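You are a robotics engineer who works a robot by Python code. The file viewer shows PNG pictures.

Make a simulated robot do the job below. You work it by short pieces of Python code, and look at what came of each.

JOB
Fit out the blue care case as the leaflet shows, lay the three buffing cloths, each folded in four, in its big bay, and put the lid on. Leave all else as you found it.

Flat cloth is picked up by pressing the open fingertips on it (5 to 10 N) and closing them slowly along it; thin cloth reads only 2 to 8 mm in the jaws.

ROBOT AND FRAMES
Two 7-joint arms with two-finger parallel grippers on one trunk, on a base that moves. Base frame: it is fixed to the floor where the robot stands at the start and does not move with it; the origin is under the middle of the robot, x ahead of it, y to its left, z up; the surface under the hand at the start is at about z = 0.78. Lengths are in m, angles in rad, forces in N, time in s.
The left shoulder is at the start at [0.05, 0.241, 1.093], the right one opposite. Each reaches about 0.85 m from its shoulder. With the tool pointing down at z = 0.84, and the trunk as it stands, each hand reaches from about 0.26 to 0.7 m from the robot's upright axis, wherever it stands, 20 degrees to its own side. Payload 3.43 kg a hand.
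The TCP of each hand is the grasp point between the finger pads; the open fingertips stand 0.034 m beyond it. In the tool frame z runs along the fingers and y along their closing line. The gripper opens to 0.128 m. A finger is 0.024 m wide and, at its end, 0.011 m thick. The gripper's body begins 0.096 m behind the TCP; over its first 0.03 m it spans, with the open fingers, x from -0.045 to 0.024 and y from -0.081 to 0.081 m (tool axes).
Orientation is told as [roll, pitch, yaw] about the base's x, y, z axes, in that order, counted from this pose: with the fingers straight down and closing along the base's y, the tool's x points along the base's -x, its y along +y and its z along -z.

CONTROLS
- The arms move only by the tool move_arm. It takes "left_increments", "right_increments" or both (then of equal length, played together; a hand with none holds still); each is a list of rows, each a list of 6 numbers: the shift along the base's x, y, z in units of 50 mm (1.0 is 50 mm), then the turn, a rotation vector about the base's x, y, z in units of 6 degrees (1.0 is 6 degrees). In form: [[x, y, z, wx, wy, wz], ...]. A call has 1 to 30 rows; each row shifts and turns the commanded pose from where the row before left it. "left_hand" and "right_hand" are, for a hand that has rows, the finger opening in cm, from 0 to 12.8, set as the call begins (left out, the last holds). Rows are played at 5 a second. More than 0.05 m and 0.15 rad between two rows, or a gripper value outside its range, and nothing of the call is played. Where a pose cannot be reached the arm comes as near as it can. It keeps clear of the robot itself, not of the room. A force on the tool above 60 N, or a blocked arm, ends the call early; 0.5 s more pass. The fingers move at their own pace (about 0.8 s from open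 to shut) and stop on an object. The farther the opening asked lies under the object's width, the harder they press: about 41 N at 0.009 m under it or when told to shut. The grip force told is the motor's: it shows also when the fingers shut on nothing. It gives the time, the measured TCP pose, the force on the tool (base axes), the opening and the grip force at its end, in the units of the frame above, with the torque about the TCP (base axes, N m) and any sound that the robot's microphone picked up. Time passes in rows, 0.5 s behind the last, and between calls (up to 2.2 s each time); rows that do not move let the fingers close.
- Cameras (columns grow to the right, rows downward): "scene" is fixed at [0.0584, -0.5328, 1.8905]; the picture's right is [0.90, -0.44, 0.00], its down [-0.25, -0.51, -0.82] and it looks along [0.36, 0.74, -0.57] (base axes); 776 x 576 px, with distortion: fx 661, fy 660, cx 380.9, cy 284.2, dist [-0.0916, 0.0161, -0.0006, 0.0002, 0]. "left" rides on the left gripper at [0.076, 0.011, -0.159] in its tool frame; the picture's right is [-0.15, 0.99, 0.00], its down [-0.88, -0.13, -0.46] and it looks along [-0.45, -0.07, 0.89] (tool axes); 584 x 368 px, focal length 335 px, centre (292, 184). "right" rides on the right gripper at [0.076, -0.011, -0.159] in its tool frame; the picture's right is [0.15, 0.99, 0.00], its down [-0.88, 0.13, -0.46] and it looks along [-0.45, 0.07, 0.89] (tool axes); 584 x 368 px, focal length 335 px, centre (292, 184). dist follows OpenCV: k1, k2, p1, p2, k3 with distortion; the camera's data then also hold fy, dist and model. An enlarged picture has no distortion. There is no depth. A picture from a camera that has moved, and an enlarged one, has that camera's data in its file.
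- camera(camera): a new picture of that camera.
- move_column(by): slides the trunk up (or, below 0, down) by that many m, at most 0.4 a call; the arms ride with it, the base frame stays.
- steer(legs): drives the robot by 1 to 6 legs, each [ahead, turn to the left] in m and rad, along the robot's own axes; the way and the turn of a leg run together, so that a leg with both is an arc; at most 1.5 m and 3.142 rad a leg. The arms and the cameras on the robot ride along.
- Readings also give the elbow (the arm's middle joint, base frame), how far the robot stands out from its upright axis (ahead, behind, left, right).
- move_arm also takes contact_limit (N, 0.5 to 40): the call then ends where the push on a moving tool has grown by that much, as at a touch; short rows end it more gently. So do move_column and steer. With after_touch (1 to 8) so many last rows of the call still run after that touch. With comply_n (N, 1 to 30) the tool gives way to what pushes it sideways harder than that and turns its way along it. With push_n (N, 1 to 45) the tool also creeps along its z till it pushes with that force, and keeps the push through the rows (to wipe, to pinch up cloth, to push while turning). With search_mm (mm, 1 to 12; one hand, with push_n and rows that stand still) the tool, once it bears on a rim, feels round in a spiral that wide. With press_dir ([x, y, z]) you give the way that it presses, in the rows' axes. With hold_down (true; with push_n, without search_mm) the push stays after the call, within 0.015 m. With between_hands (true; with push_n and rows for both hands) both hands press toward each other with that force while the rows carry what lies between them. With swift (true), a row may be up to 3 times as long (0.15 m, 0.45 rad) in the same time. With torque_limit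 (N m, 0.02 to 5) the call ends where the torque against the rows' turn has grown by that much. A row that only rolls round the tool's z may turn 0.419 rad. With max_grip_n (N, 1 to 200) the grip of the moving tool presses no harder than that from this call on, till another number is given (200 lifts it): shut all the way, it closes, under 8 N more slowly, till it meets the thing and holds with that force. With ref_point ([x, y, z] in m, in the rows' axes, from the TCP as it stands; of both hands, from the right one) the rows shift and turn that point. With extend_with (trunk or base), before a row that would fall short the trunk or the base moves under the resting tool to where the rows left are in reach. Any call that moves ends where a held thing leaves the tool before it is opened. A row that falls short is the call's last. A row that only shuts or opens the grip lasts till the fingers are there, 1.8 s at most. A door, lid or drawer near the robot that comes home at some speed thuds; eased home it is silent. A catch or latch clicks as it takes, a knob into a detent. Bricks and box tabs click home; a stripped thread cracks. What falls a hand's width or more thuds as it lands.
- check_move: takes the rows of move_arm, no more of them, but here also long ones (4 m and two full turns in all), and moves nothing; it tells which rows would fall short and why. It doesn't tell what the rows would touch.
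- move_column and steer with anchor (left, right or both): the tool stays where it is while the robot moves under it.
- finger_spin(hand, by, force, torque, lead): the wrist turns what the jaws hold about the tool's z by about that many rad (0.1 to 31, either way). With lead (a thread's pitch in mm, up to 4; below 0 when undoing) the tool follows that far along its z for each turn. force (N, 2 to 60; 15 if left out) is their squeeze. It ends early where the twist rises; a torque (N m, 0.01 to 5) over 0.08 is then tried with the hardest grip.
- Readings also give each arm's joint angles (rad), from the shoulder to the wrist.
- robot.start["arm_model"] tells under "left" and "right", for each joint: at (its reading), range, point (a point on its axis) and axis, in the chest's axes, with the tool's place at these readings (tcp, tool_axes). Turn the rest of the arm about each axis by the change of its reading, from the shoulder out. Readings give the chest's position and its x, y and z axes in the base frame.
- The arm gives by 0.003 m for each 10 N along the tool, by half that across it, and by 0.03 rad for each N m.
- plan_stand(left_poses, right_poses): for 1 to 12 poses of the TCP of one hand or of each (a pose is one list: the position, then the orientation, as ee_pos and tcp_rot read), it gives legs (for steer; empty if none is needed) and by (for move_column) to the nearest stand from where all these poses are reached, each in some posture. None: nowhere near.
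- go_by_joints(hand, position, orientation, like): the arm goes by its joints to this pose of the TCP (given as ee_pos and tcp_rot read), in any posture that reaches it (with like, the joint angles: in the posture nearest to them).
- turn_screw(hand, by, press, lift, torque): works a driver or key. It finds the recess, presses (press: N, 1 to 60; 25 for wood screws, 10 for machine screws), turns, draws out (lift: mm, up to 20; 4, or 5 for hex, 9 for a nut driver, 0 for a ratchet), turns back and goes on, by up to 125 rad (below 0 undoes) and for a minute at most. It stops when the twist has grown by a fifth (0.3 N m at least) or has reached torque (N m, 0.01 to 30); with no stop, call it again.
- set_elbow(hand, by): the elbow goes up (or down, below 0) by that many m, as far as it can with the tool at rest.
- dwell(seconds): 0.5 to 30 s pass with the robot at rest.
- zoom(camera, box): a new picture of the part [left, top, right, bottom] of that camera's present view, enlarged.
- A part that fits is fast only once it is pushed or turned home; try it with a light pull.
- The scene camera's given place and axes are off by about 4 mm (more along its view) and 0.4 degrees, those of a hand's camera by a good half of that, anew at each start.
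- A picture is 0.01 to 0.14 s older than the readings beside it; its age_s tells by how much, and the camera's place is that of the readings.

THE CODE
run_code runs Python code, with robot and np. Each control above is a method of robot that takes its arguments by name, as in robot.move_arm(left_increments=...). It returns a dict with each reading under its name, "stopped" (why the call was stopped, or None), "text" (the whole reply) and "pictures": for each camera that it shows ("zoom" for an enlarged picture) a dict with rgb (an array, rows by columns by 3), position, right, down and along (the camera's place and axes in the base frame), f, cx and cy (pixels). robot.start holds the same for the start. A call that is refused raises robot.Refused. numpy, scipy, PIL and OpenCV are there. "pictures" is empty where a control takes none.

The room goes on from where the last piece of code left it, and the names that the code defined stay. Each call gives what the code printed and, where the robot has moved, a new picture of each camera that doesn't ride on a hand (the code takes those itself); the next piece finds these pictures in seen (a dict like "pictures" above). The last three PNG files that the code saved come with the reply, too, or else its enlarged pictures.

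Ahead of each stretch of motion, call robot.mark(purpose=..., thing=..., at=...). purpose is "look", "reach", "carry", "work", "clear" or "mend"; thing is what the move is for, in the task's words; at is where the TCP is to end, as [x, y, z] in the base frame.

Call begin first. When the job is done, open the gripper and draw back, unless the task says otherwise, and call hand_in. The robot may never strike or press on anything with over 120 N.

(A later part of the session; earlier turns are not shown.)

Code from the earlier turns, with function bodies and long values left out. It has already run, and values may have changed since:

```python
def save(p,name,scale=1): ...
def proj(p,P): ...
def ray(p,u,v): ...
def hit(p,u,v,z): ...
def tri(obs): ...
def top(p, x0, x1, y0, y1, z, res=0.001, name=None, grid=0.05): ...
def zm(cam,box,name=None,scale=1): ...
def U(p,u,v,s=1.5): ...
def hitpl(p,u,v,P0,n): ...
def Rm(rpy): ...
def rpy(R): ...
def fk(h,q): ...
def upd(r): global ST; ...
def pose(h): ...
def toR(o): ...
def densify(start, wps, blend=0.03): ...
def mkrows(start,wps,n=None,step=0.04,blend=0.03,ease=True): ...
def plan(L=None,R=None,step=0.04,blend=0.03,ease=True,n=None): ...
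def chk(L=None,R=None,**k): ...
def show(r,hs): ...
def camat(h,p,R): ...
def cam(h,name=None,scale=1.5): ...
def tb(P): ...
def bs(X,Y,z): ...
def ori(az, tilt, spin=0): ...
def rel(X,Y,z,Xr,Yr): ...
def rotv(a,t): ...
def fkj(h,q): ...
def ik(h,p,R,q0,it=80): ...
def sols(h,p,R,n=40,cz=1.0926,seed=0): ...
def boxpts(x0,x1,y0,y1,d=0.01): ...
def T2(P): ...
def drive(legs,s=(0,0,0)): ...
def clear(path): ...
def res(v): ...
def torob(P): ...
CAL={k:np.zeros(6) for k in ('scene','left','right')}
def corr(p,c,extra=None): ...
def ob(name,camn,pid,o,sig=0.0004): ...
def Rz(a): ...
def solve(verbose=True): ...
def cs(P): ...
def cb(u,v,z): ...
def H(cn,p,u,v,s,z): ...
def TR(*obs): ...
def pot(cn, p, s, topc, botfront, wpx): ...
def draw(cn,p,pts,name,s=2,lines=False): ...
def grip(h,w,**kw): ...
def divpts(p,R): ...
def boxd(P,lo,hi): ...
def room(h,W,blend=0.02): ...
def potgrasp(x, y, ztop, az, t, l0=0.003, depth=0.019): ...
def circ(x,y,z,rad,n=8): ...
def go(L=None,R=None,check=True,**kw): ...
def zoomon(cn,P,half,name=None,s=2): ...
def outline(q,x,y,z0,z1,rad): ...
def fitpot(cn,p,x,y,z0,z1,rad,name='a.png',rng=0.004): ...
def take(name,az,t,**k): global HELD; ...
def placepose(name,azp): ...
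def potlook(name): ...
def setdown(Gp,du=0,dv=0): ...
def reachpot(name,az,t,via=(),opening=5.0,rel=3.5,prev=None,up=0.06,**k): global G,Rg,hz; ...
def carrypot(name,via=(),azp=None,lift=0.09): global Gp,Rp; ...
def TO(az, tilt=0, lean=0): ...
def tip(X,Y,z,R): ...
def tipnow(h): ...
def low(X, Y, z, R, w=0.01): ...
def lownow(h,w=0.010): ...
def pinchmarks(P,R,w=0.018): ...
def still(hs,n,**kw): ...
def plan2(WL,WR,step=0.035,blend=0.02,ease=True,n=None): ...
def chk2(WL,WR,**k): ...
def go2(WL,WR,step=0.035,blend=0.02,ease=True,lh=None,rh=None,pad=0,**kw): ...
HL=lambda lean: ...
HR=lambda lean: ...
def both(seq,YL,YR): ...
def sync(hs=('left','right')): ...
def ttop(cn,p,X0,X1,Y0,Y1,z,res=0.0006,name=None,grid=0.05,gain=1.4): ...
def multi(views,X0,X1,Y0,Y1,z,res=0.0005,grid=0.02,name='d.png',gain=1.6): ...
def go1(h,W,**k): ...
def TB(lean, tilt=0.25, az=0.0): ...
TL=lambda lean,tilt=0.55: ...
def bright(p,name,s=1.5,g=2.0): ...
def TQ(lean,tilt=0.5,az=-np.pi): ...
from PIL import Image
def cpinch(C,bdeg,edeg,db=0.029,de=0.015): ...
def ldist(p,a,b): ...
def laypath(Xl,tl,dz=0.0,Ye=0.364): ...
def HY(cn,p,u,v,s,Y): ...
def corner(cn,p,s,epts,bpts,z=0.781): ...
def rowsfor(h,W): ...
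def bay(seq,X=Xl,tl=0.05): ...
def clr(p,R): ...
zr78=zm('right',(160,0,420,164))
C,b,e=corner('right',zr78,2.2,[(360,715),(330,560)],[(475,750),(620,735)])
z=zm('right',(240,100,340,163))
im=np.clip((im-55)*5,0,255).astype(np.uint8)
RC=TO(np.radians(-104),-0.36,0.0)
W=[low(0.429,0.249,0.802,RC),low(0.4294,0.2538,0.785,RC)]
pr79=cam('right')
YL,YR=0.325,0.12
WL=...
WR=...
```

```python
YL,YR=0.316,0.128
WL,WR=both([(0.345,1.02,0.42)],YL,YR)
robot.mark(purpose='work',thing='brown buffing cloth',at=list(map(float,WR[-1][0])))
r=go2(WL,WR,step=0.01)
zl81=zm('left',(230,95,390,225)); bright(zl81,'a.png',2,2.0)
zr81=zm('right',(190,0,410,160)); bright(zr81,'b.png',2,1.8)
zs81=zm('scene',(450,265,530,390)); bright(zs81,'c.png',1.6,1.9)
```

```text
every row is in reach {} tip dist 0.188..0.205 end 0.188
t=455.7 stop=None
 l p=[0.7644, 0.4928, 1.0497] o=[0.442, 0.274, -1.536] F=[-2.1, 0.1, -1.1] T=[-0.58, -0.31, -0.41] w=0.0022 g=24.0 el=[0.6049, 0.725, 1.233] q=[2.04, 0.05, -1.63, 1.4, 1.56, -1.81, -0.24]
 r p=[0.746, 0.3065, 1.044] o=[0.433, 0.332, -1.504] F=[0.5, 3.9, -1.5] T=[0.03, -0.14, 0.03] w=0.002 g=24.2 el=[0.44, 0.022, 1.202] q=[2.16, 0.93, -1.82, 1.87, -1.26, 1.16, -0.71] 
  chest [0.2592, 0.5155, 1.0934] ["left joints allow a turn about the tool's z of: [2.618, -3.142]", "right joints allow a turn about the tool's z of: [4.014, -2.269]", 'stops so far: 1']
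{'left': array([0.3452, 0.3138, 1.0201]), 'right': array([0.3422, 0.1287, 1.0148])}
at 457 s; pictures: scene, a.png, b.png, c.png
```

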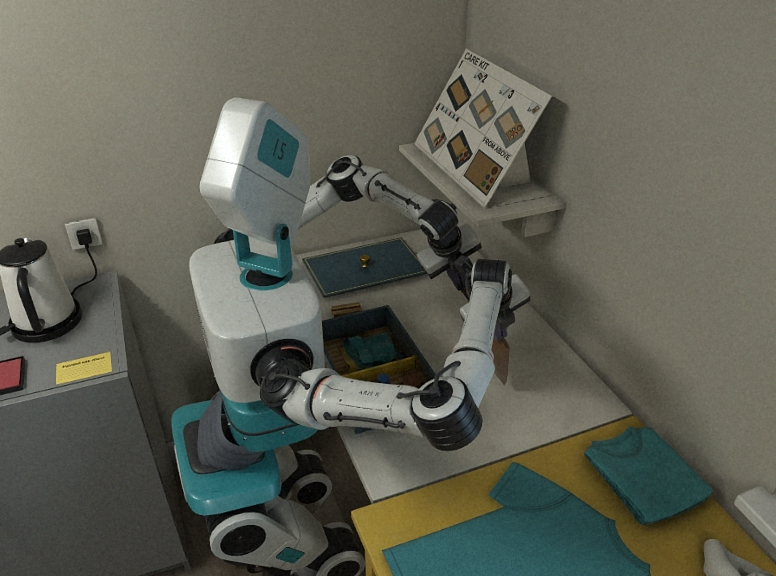

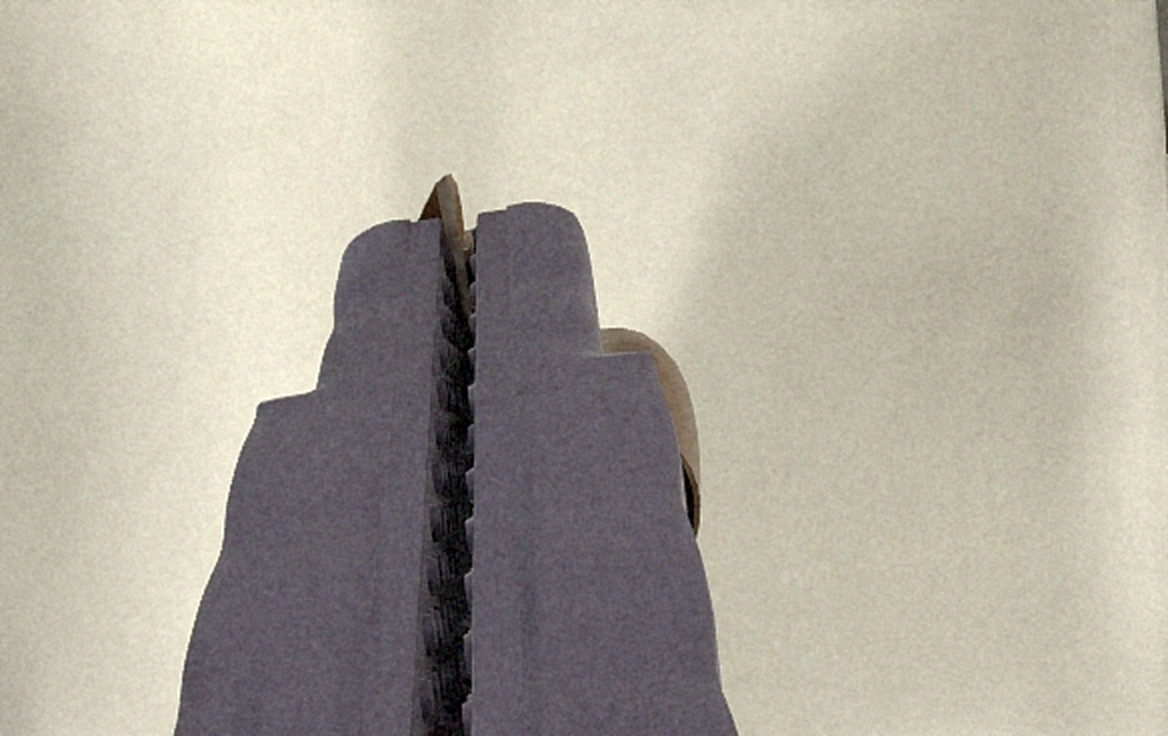

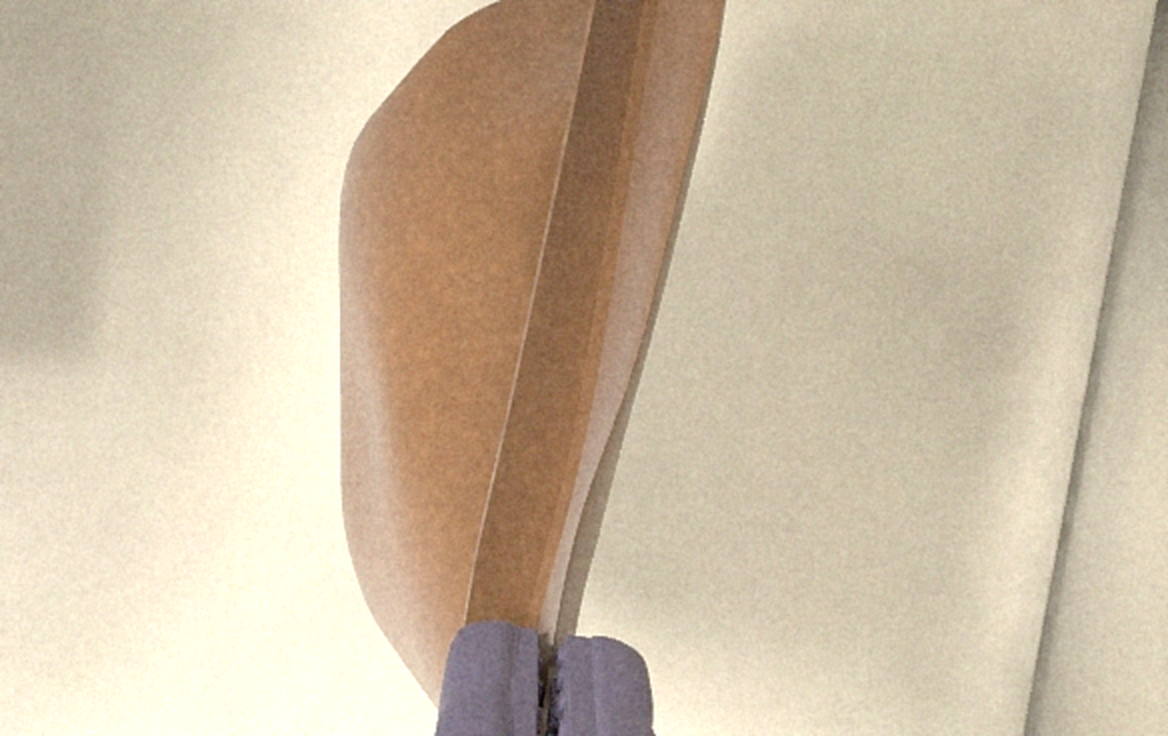

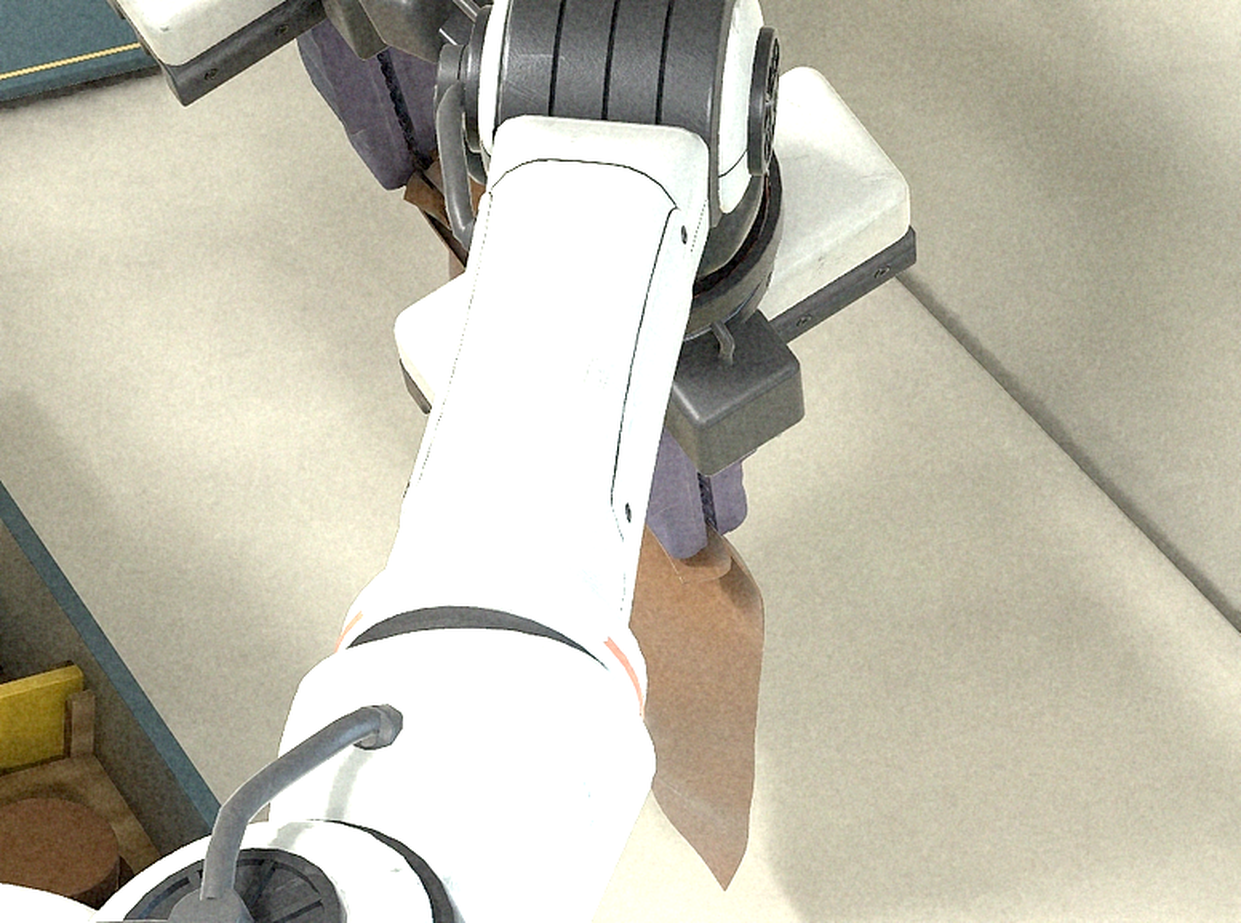

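```python
def both2(seq,YL,YR,tl=0.25): return [tip(X,YL,z,TO(-np.pi/2,tl,le)) for X,z,le in seq],[tip(X,YR,z,HR(le)) for X,z,le in seq]
for YL_,YR_ in ((0.30,0.097),(0.285,0.082)):
    WL,WR=both2([(0.33,1.02,0.42),(0.343,0.99,.47),(0.385,0.963,.52),(0.445,0.92,.6),(0.505,0.865,.66),(0.475,0.864,.55),(0.436,0.838,.38),(0.408,0.805,.24),(0.40,0.79,.15)],YL_,YR_)
    chk2(WL,WR,step=0.03); print([clr(*w) for w in WL])
```

```text
every row is in reach {'lshelf': 0.023} tip dist 0.188..0.203 end 0.203
[0.062, 0.058, 0.03, 0.034, 0.036, 0.033, 0.035, 0.044, 0.043]
every row is in reach {'lshelf': 0.035} tip dist 0.188..0.203 end 0.203
[0.07, 0.066, 0.041, 0.044, 0.039, 0.035, 0.038, 0.046, 0.045]
at 457 s; pictures: scene
```

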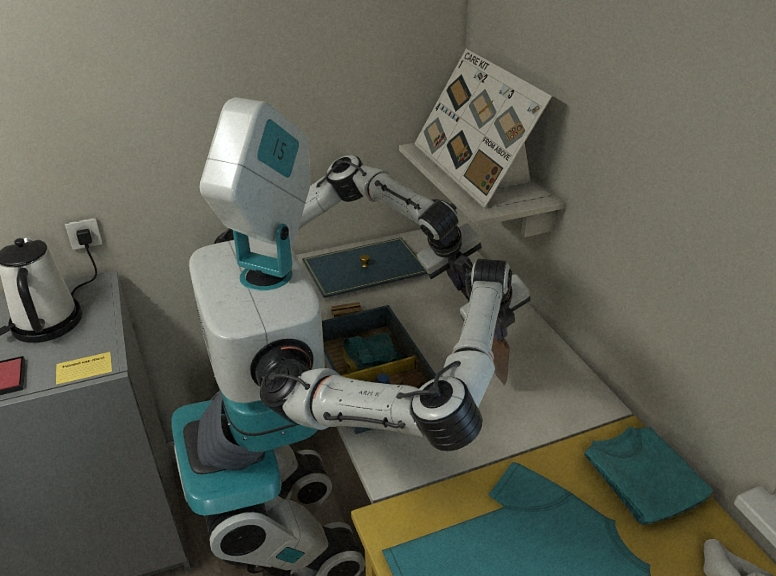

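```python
YL,YR=0.305,0.11
WL,WR=both2([(0.33,1.02,0.42)],YL,YR,0.28)
robot.mark(purpose='work',thing='brown buffing cloth',at=list(map(float,WR[-1][0])))
r=go2(WL,WR,step=0.02)
pl82=cam('left'); bright(pl82,'a.png',1.8,1.6)
pr82=cam('right'); bright(pr82,'b.png',1.8,1.4)
zs82=zm('scene',(430,265,540,400)); bright(zs82,'c.png',1.6,1.9)
```

```text
every row is in reach {} tip dist 0.188..0.195 end 0.195
t=459.1 stop=None
 l p=[0.7502, 0.5027, 1.0503] o=[0.436, -0.255, -1.78] F=[-1.5, -2.8, -0.4] T=[-0.52, -0.22, -0.12] w=0.0022 g=23.4 el=[0.604, 0.862, 1.186] q=[1.9, 0.5, -1.43, 1.79, 1.59, -1.4, -0.3]
 r p=[0.7305, 0.2909, 1.0447] o=[0.435, 0.335, -1.503] F=[2.2, 7.8, -3.2] T=[0.02, 0.14, 0.08] w=0.002 g=25.7 el=[0.422, 0.009, 1.195] q=[2.18, 1.0, -1.81, 1.92, -1.25, 1.18, -0.73] 
  chest [0.2591, 0.5155, 1.094] ["left joints allow a turn about the tool's z of: [2.618, -3.316]", "right joints allow a turn about the tool's z of: [4.014, -2.269]", 'stops so far: 1']
{'left': array([0.3301, 0.3029, 1.0205]), 'right': array([0.3281, 0.1119, 1.0156])}
at 460 s; pictures: scene, a.png, b.png, c.png
```

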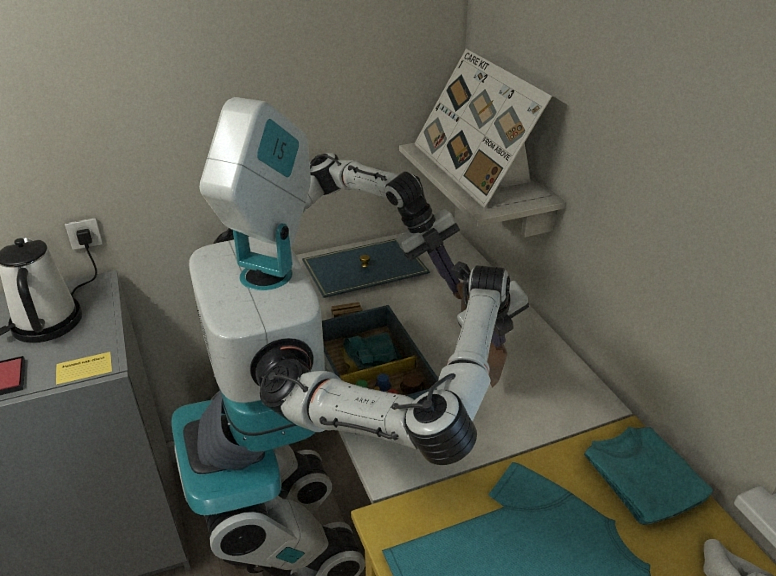

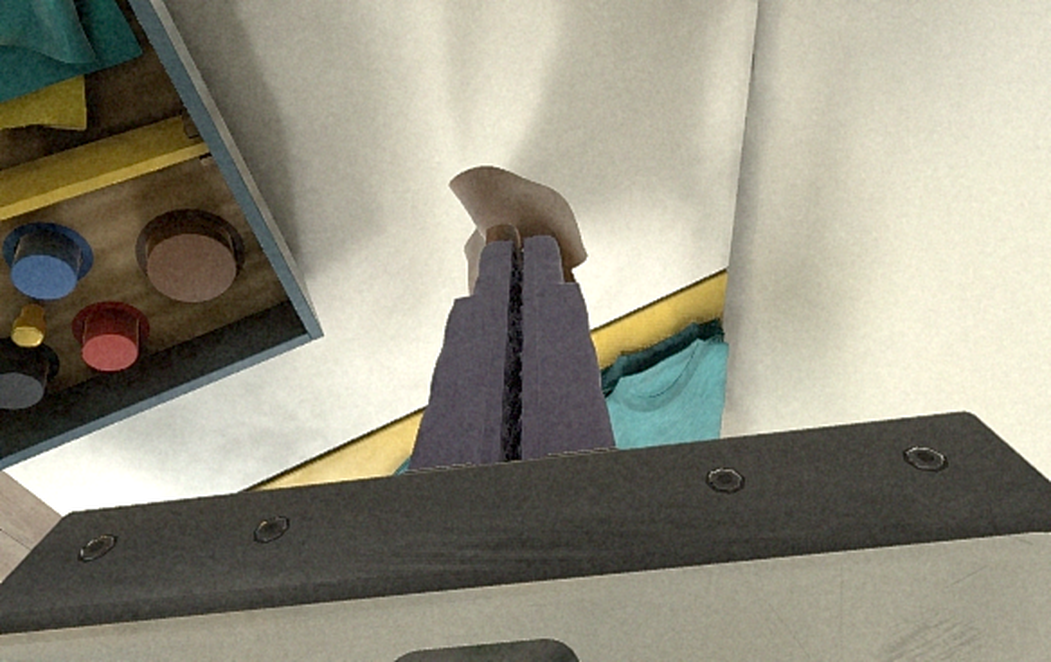

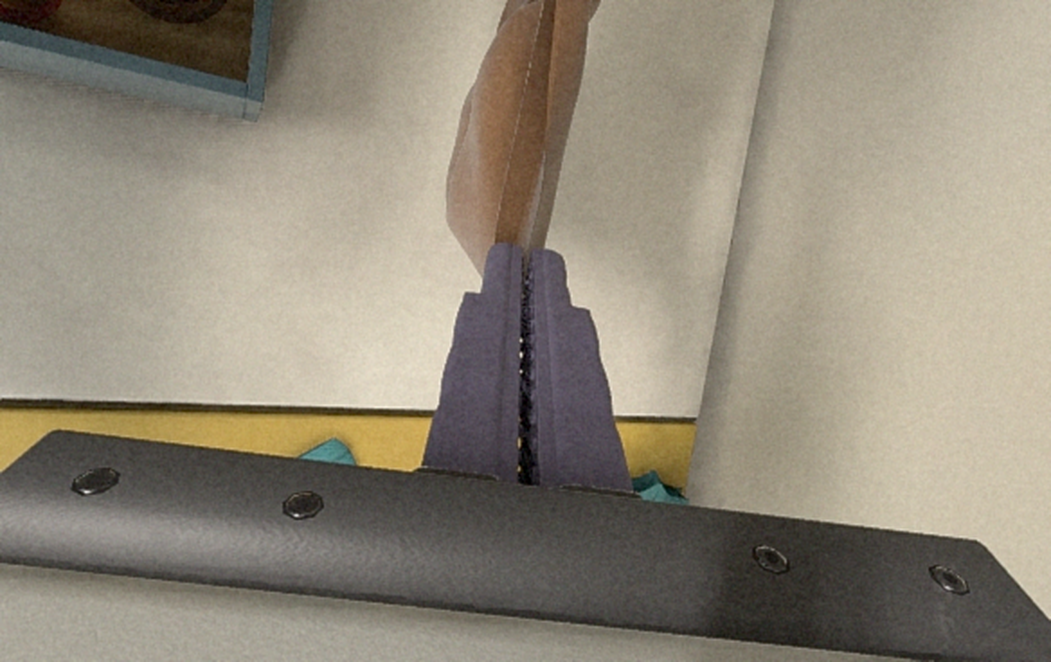

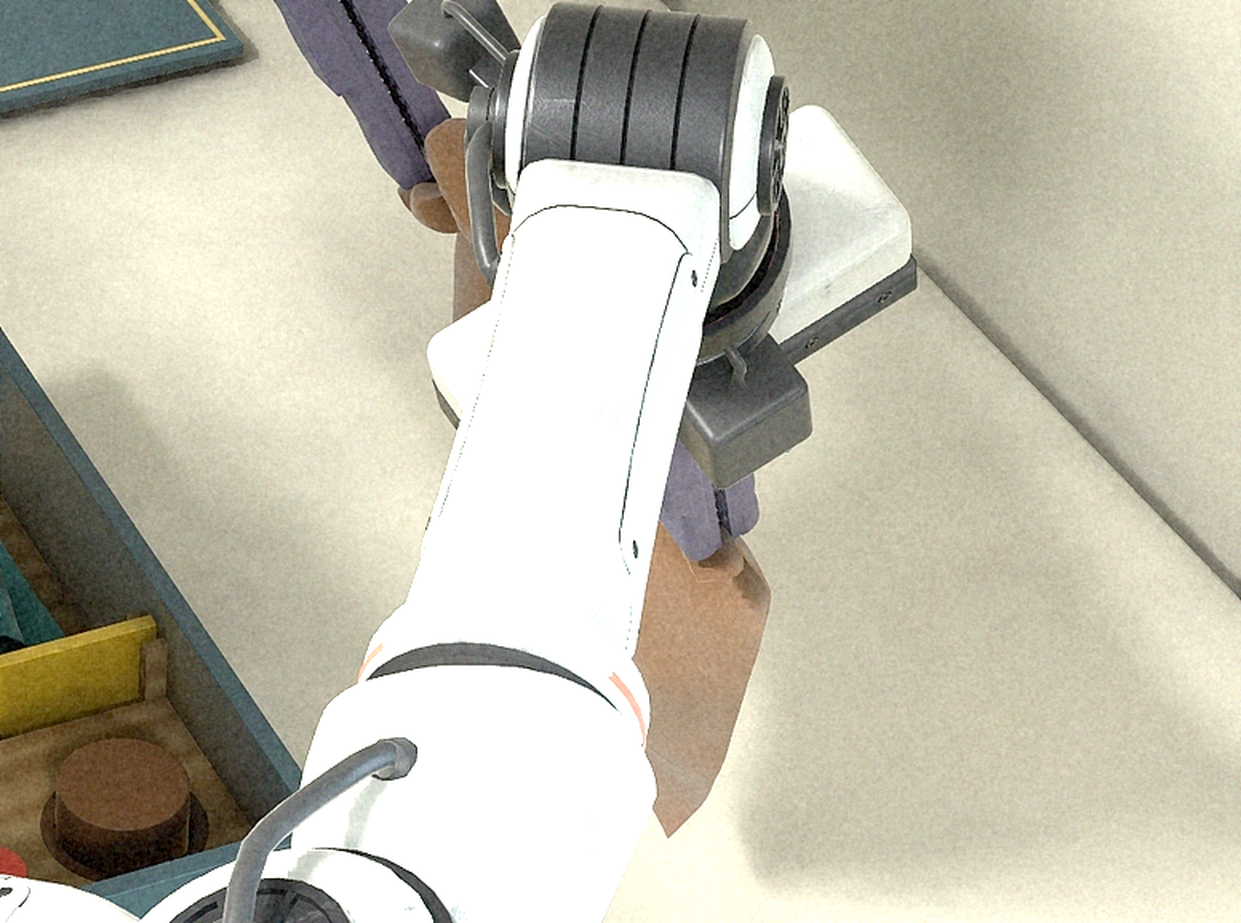

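```python
zl82=zm('left',(225,80,365,190)); bright(zl82,'a.png',2,2.2)
zr82=zm('right',(215,0,375,160)); bright(zr82,'b.png',2,1.8)
zs83=zm('scene',(445,270,485,320)); bright(zs83,'c.png',1.4,2.2)
for z in (0.82,0.85,0.9): print([np.round(tb(H('left',pl82,u,v,1.8,z)),3).tolist() for u,v in [(450,182),(487,167),(585,260),(468,245)]])
for z in (0.81,0.82,0.83): print(np.round(tb(H('scene',zs82,668,836,1.6,z)),3))
```

```text
[[0.363, 0.235, 0.82], [0.391, 0.236, 0.82], [0.458, 0.126, 0.82], [0.365, 0.183, 0.82]]
[[0.356, 0.252, 0.85], [0.381, 0.252, 0.85], [0.443, 0.152, 0.85], [0.357, 0.204, 0.85]]
[[0.343, 0.279, 0.9], [0.365, 0.28, 0.9], [0.417, 0.194, 0.9], [0.344, 0.238, 0.9]]
[0.371 0.173 0.81 ]
[0.365 0.164 0.82 ]
[0.359 0.155 0.83 ]
at 460 s; pictures: a.png, b.png, c.png
```

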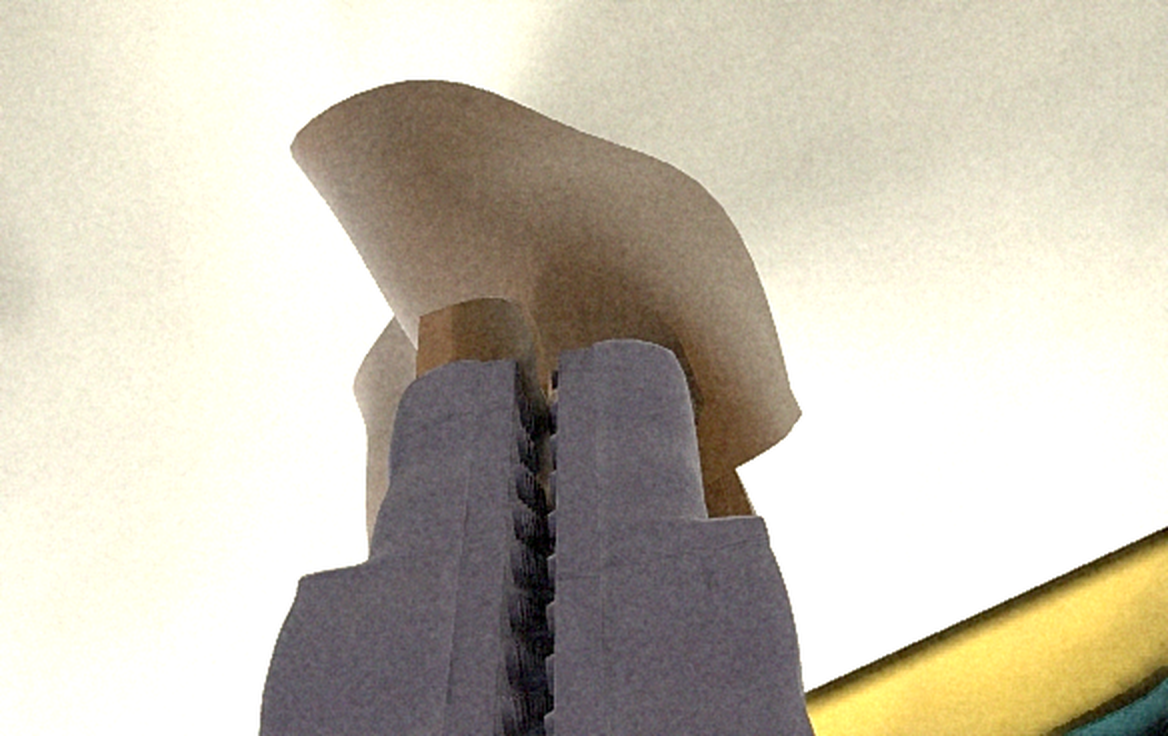

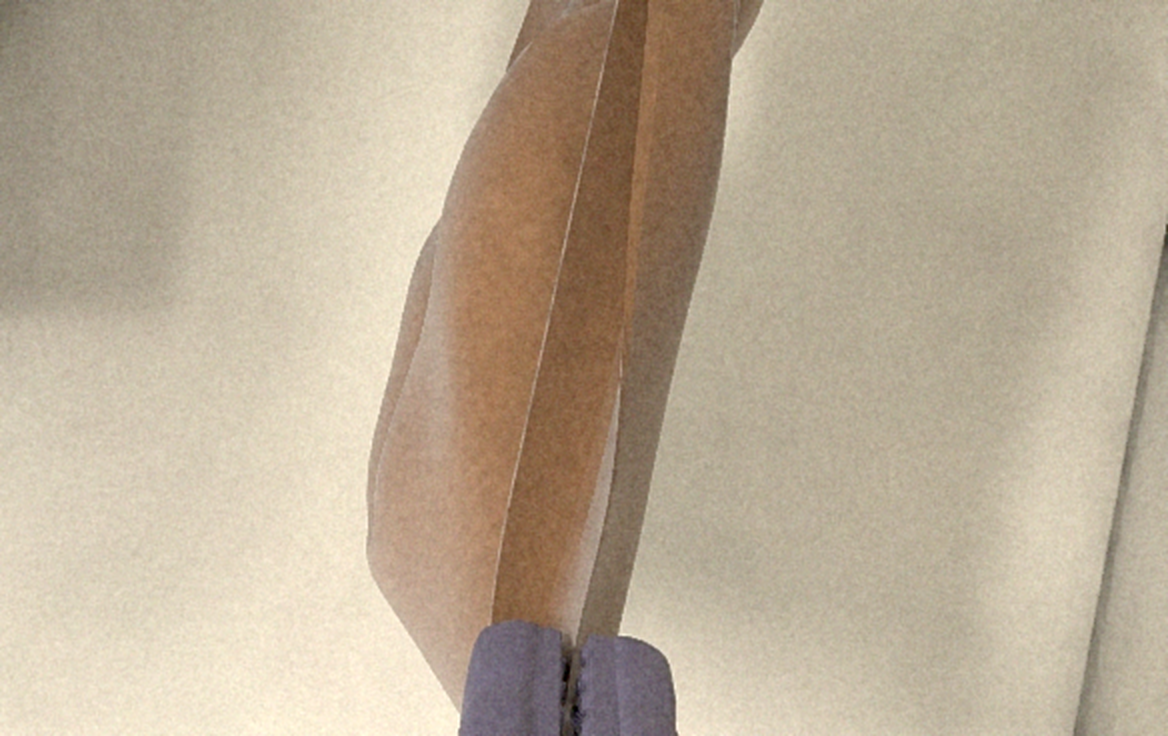

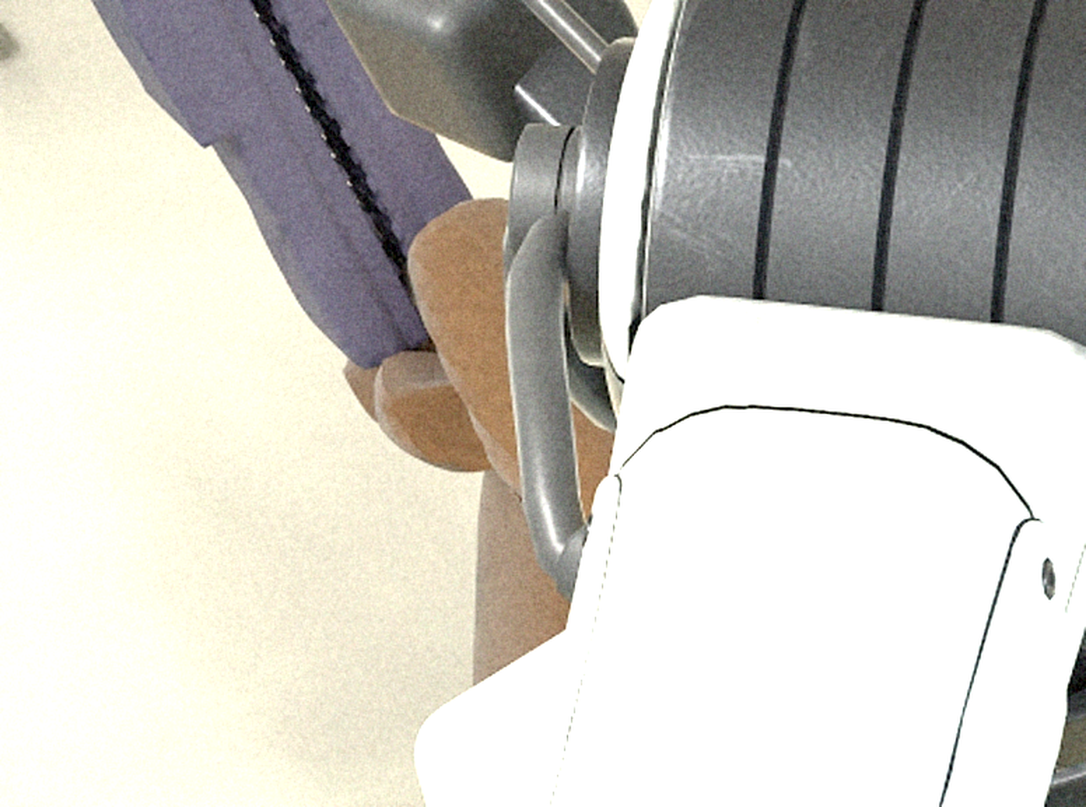

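```python
for a in [(368,550),(435,235),(410,630),(450,690)]:
    t=TR(('right',zr82,*a,2),('scene',zs82,668,836,1.6)); print(a,np.round(tb(t[0]),3),np.round(t[1],1).tolist())
def prj(cn,p,P,s):
    q=corr(p,CAL[cn]); d=bs(*P)-np.array(q['position']); z=d@np.array(q['along'])
    return (round((q['cx']+q['f']*(d@np.array(q['right']))/z+0.5)*s-0.5),round((q['cy']+q['f']*(d@np.array(q['down']))/z+0.5)*s-0.5))
for z in (0.82,0.86,0.9):
    P=tb(H('scene',zs82,668,836,1.6,z)); print(np.round(P,3),'right',prj('right',zr82,P,2),'left',prj('left',zl82,P,2))
for P in [(0.34,0.32,0.82),(0.34,0.32,0.9),(0.34,0.09,0.82),(0.34,0.2,0.82)]: print(P,'scene',prj('scene',zs82,P,1.6),'right',prj('right',zr82,P,2),'left',prj('left',zl82,P,2))
z=zm('scene',(478,335,518,392)); bright(z,'a.png',1.5,2.4)
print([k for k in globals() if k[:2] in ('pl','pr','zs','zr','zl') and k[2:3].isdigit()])
```

```text
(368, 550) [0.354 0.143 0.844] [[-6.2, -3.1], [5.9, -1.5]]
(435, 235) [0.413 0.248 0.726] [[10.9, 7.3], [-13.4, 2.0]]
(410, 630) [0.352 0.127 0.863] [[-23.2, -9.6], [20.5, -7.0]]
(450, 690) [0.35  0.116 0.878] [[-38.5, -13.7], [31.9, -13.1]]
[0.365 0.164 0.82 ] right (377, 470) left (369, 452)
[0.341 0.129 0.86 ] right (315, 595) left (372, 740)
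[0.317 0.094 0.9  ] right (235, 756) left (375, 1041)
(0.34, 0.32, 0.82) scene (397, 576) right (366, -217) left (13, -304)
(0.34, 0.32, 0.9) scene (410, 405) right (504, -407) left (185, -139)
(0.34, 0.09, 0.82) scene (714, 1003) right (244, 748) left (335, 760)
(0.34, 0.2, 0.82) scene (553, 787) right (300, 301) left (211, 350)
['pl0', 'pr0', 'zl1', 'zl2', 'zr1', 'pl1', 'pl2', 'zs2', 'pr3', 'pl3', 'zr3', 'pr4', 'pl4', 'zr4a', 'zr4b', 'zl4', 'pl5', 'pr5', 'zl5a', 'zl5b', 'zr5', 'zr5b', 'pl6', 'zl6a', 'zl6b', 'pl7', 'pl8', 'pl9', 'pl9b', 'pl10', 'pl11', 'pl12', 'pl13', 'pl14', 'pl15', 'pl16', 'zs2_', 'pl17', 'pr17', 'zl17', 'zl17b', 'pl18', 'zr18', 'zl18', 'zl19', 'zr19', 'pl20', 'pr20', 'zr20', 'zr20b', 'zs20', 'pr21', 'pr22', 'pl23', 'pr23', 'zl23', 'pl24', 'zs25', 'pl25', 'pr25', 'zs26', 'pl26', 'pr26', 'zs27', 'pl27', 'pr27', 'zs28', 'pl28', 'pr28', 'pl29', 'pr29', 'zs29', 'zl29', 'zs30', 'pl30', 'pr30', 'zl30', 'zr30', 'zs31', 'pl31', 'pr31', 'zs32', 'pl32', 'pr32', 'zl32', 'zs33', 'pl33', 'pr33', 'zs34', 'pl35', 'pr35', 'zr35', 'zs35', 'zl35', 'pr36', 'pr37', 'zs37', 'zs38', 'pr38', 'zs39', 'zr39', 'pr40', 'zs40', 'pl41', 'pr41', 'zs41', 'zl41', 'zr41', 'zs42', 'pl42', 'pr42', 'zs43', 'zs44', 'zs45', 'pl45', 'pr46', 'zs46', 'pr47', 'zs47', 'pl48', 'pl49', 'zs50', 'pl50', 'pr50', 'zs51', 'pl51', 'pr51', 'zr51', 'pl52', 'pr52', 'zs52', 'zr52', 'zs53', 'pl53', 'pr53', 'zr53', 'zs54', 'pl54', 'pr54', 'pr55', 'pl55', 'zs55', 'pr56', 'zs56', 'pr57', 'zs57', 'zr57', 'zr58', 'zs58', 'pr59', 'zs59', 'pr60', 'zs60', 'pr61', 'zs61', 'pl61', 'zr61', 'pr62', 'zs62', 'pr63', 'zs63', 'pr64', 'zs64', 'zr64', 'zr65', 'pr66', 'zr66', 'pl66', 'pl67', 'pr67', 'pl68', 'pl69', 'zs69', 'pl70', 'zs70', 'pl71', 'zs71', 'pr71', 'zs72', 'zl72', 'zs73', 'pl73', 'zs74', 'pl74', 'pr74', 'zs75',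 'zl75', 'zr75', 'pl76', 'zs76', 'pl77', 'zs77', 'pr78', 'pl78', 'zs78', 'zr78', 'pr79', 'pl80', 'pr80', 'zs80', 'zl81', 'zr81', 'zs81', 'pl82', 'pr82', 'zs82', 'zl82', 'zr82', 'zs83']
at 460 s; pictures: a.png
```

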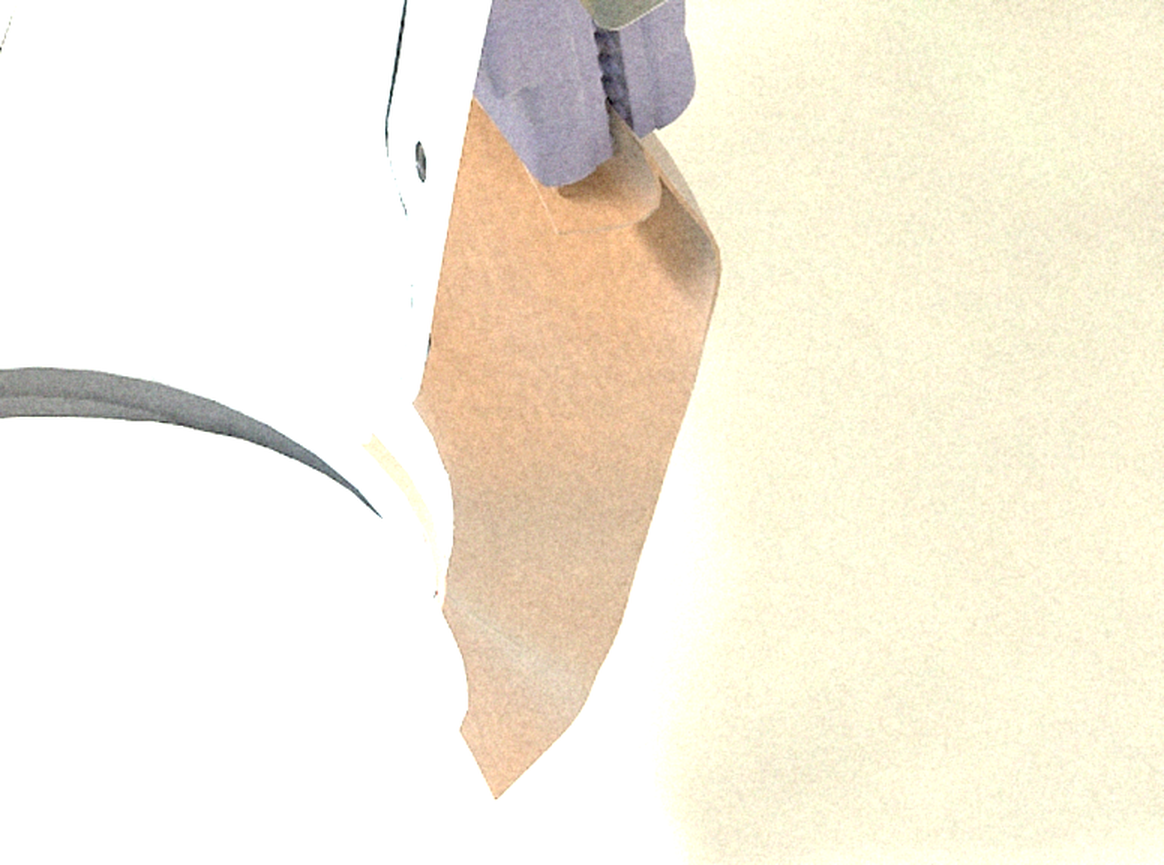

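```python
print(tipnow('left'),tipnow('right'))
YL,YR=0.29,0.102
seq=[(0.385,1.025,0.52),(0.415,1.015,0.56),(0.403,0.975,0.5),(0.375,0.915,0.38),(0.34,0.85,0.22),(0.318,0.805,0.07)]
WL,WR=both2(seq,YL,YR,0.25)
chk2(WL,WR,step=0.022); print([clr(*w) for w in WL])
```

```text
[0.3301 0.3029 1.0205] [0.3281 0.1119 1.0156]
every row is in reach {'lshelf': 0.024} tip dist 0.188..0.195 end 0.188
[0.036, 0.023, 0.024, 0.049, 0.08, 0.077]
at 460 s; pictures: scene
```

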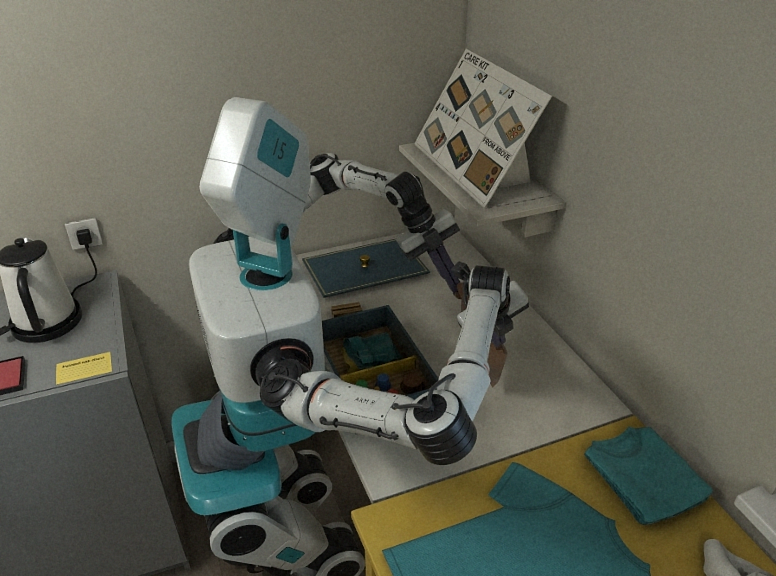

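```python
robot.mark(purpose='mend',thing='brown buffing cloth',at=list(map(float,WR[-1][0])))
r=go2(WL,WR,step=0.022)
pl84=cam('left'); bright(pl84,'a.png',2,1.5)
pr84=cam('right'); bright(pr84,'b.png',2,1.5)
zs84=zm('scene',(440,310,560,420)); bright(zs84,'c.png',1.6,1.9)
```

```text
every row is in reach {'lshelf': 0.024} tip dist 0.188..0.195 end 0.188
t=463.8 stop=None
 l p=[0.748, 0.488, 0.8371] o=[0.08, -0.246, -1.679] F=[-1.1, 0.0, -1.8] T=[-0.35, -0.13, 0.29] w=0.0022 g=24.2 el=[0.629, 0.828, 1.084] q=[1.54, 0.39, -1.62, 1.58, 1.56, -1.25, -0.4]
 r p=[0.7283, 0.282, 0.8315] o=[0.065, 0.363, -1.628] F=[0.6, 3.4, -2.3] T=[-0.13, -0.09, 0.08] w=0.002 g=25.0 el=[0.476, 0.025, 1.13] q=[1.78, 0.89, -1.99, 1.73, -1.23, 1.01, -0.89] 
  chest [0.259, 0.5156, 1.095] ["left joints allow a turn about the tool's z of: [2.618, -3.316]", "right joints allow a turn about the tool's z of: [4.014, -2.094]", 'stops so far: 1']
{'left': array([0.3184, 0.2893, 0.8042]), 'right': array([0.316 , 0.1027, 0.7998])}
at 464 s; pictures: scene, a.png, b.png, c.png
```

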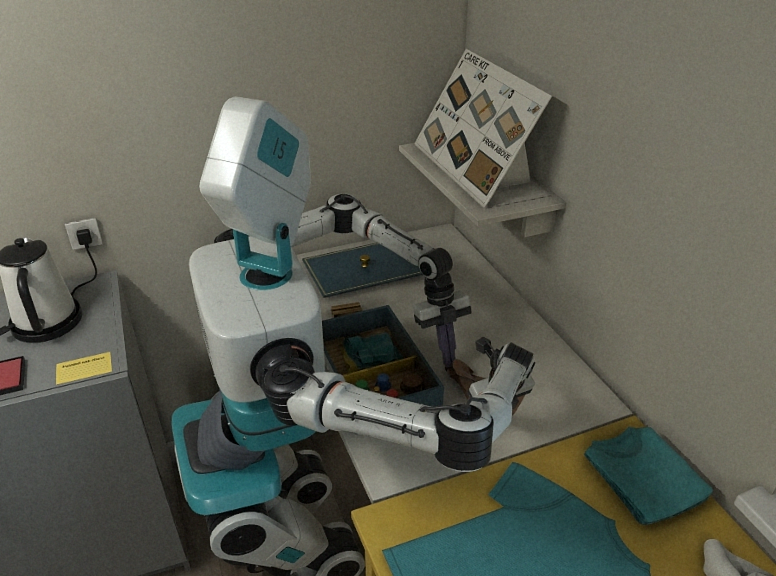

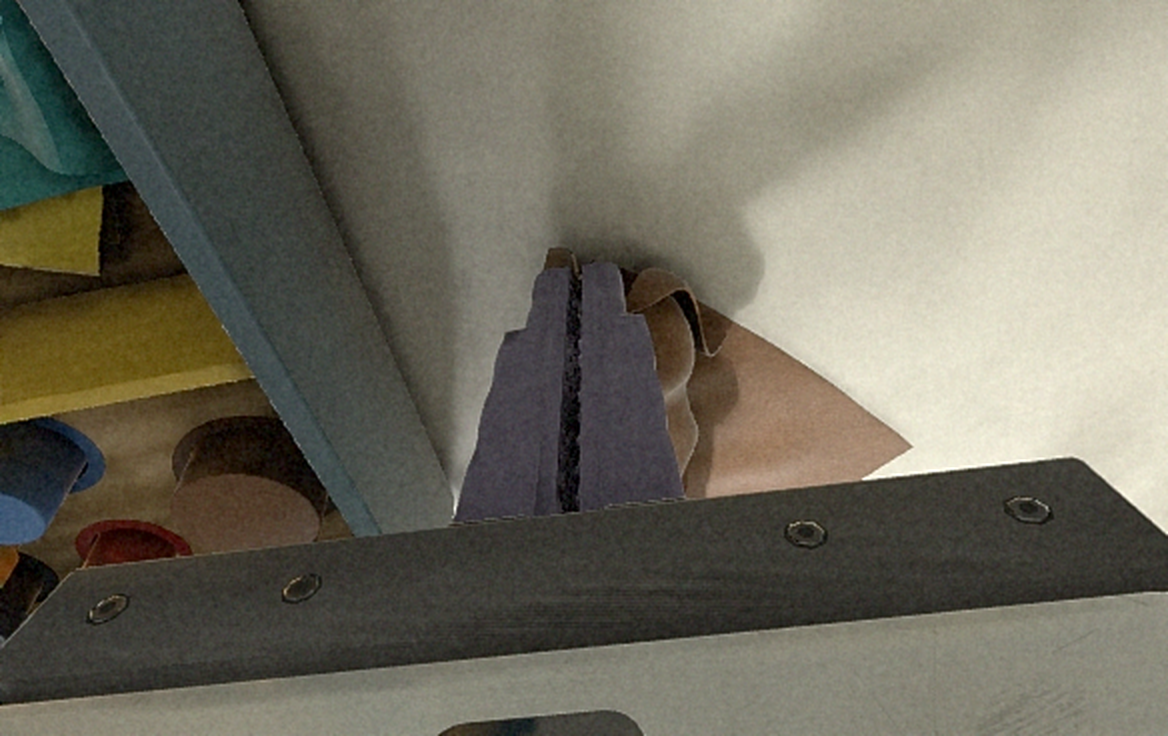

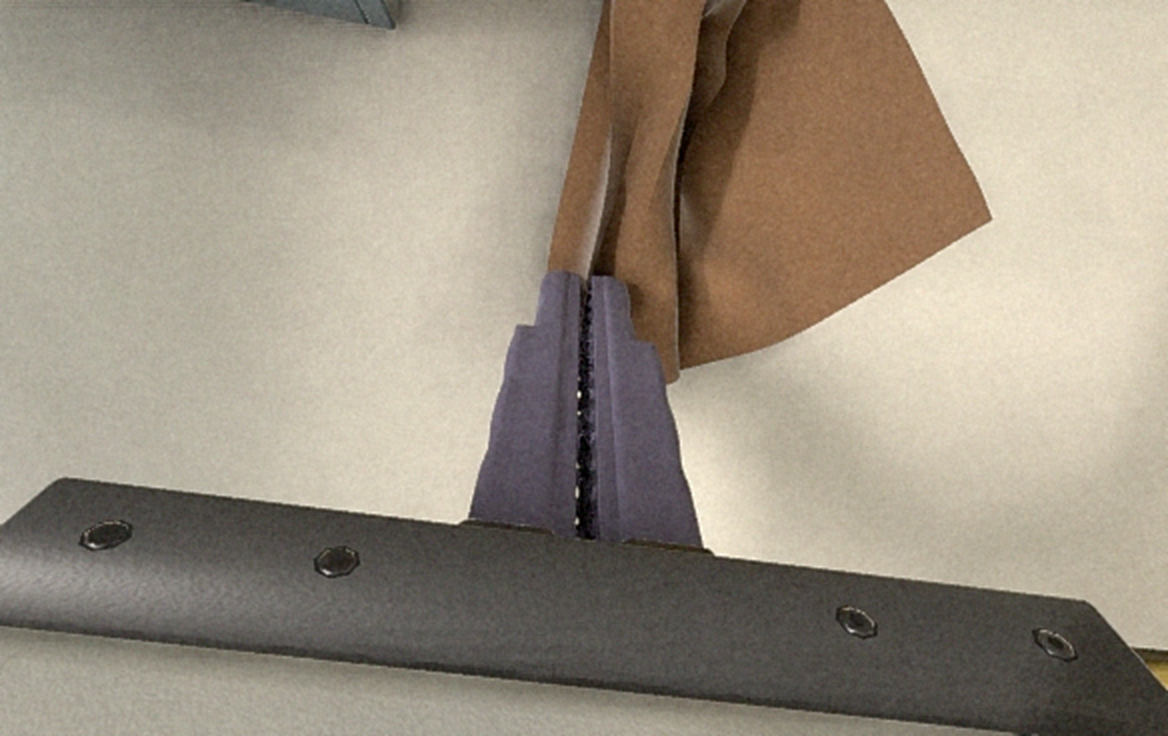

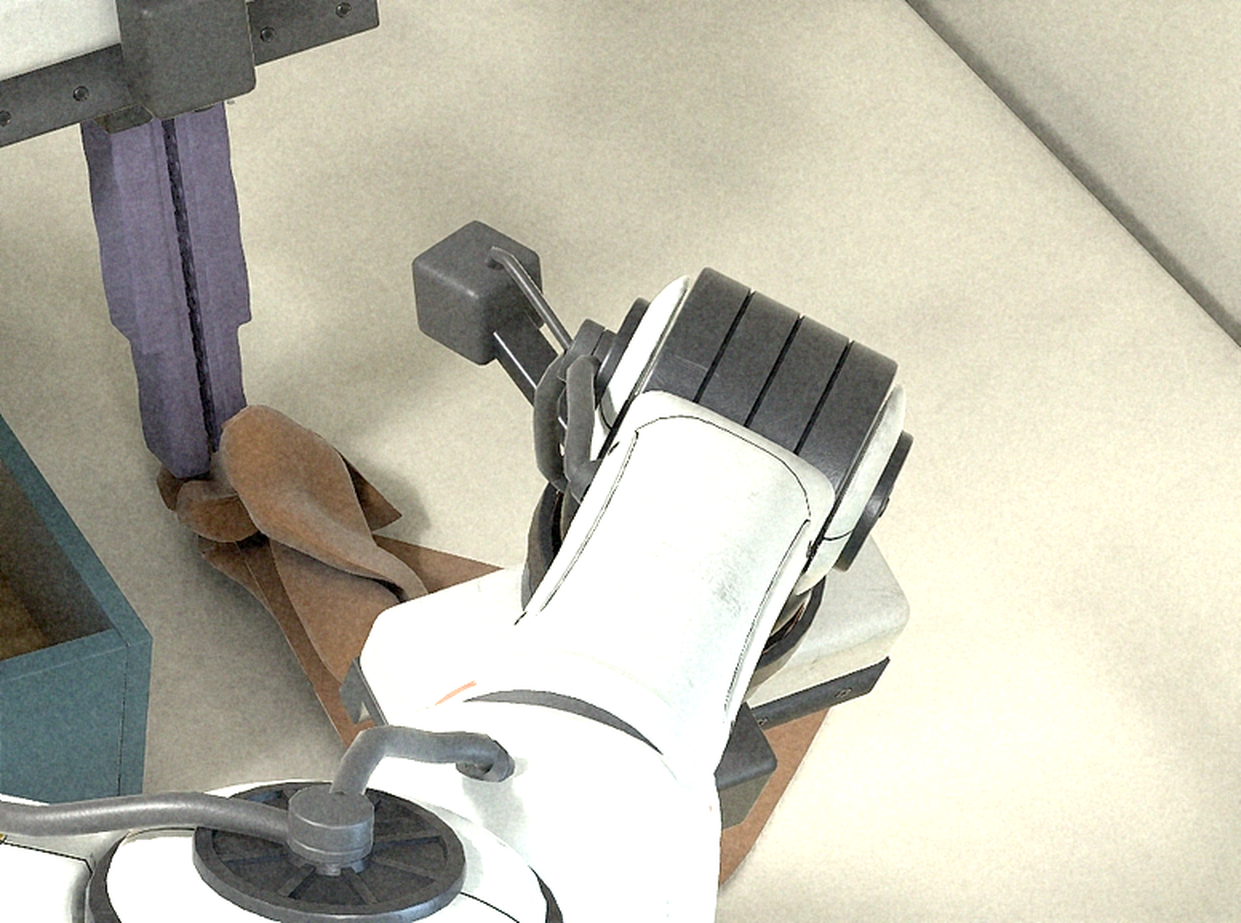

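```python
zs85=zm('scene',(440,352,490,394)); bright(zs85,'a.png',1.6,2.3)
zl85=zm('left',(255,105,465,255)); bright(zl85,'b.png',2.2,2.2)
print(tb(H('left',pl84,913,447,2,0.781)),tb(H('left',pl84,700,305,2,0.781)),tb(H('right',pr84,992,218,2,0.781)))
multi([('left',pl84),('right',pr84),('scene',zs85)],0.26,0.50,0.06,0.34,0.783,res=0.0006,grid=0.02,name='c.png',gain=1.9)
```

```text
[0.4591 0.1574 0.781 ] [0.361  0.2618 0.781 ] [0.4604 0.1572 0.781 ]
at 464 s; pictures: a.png, b.png, c.png
```

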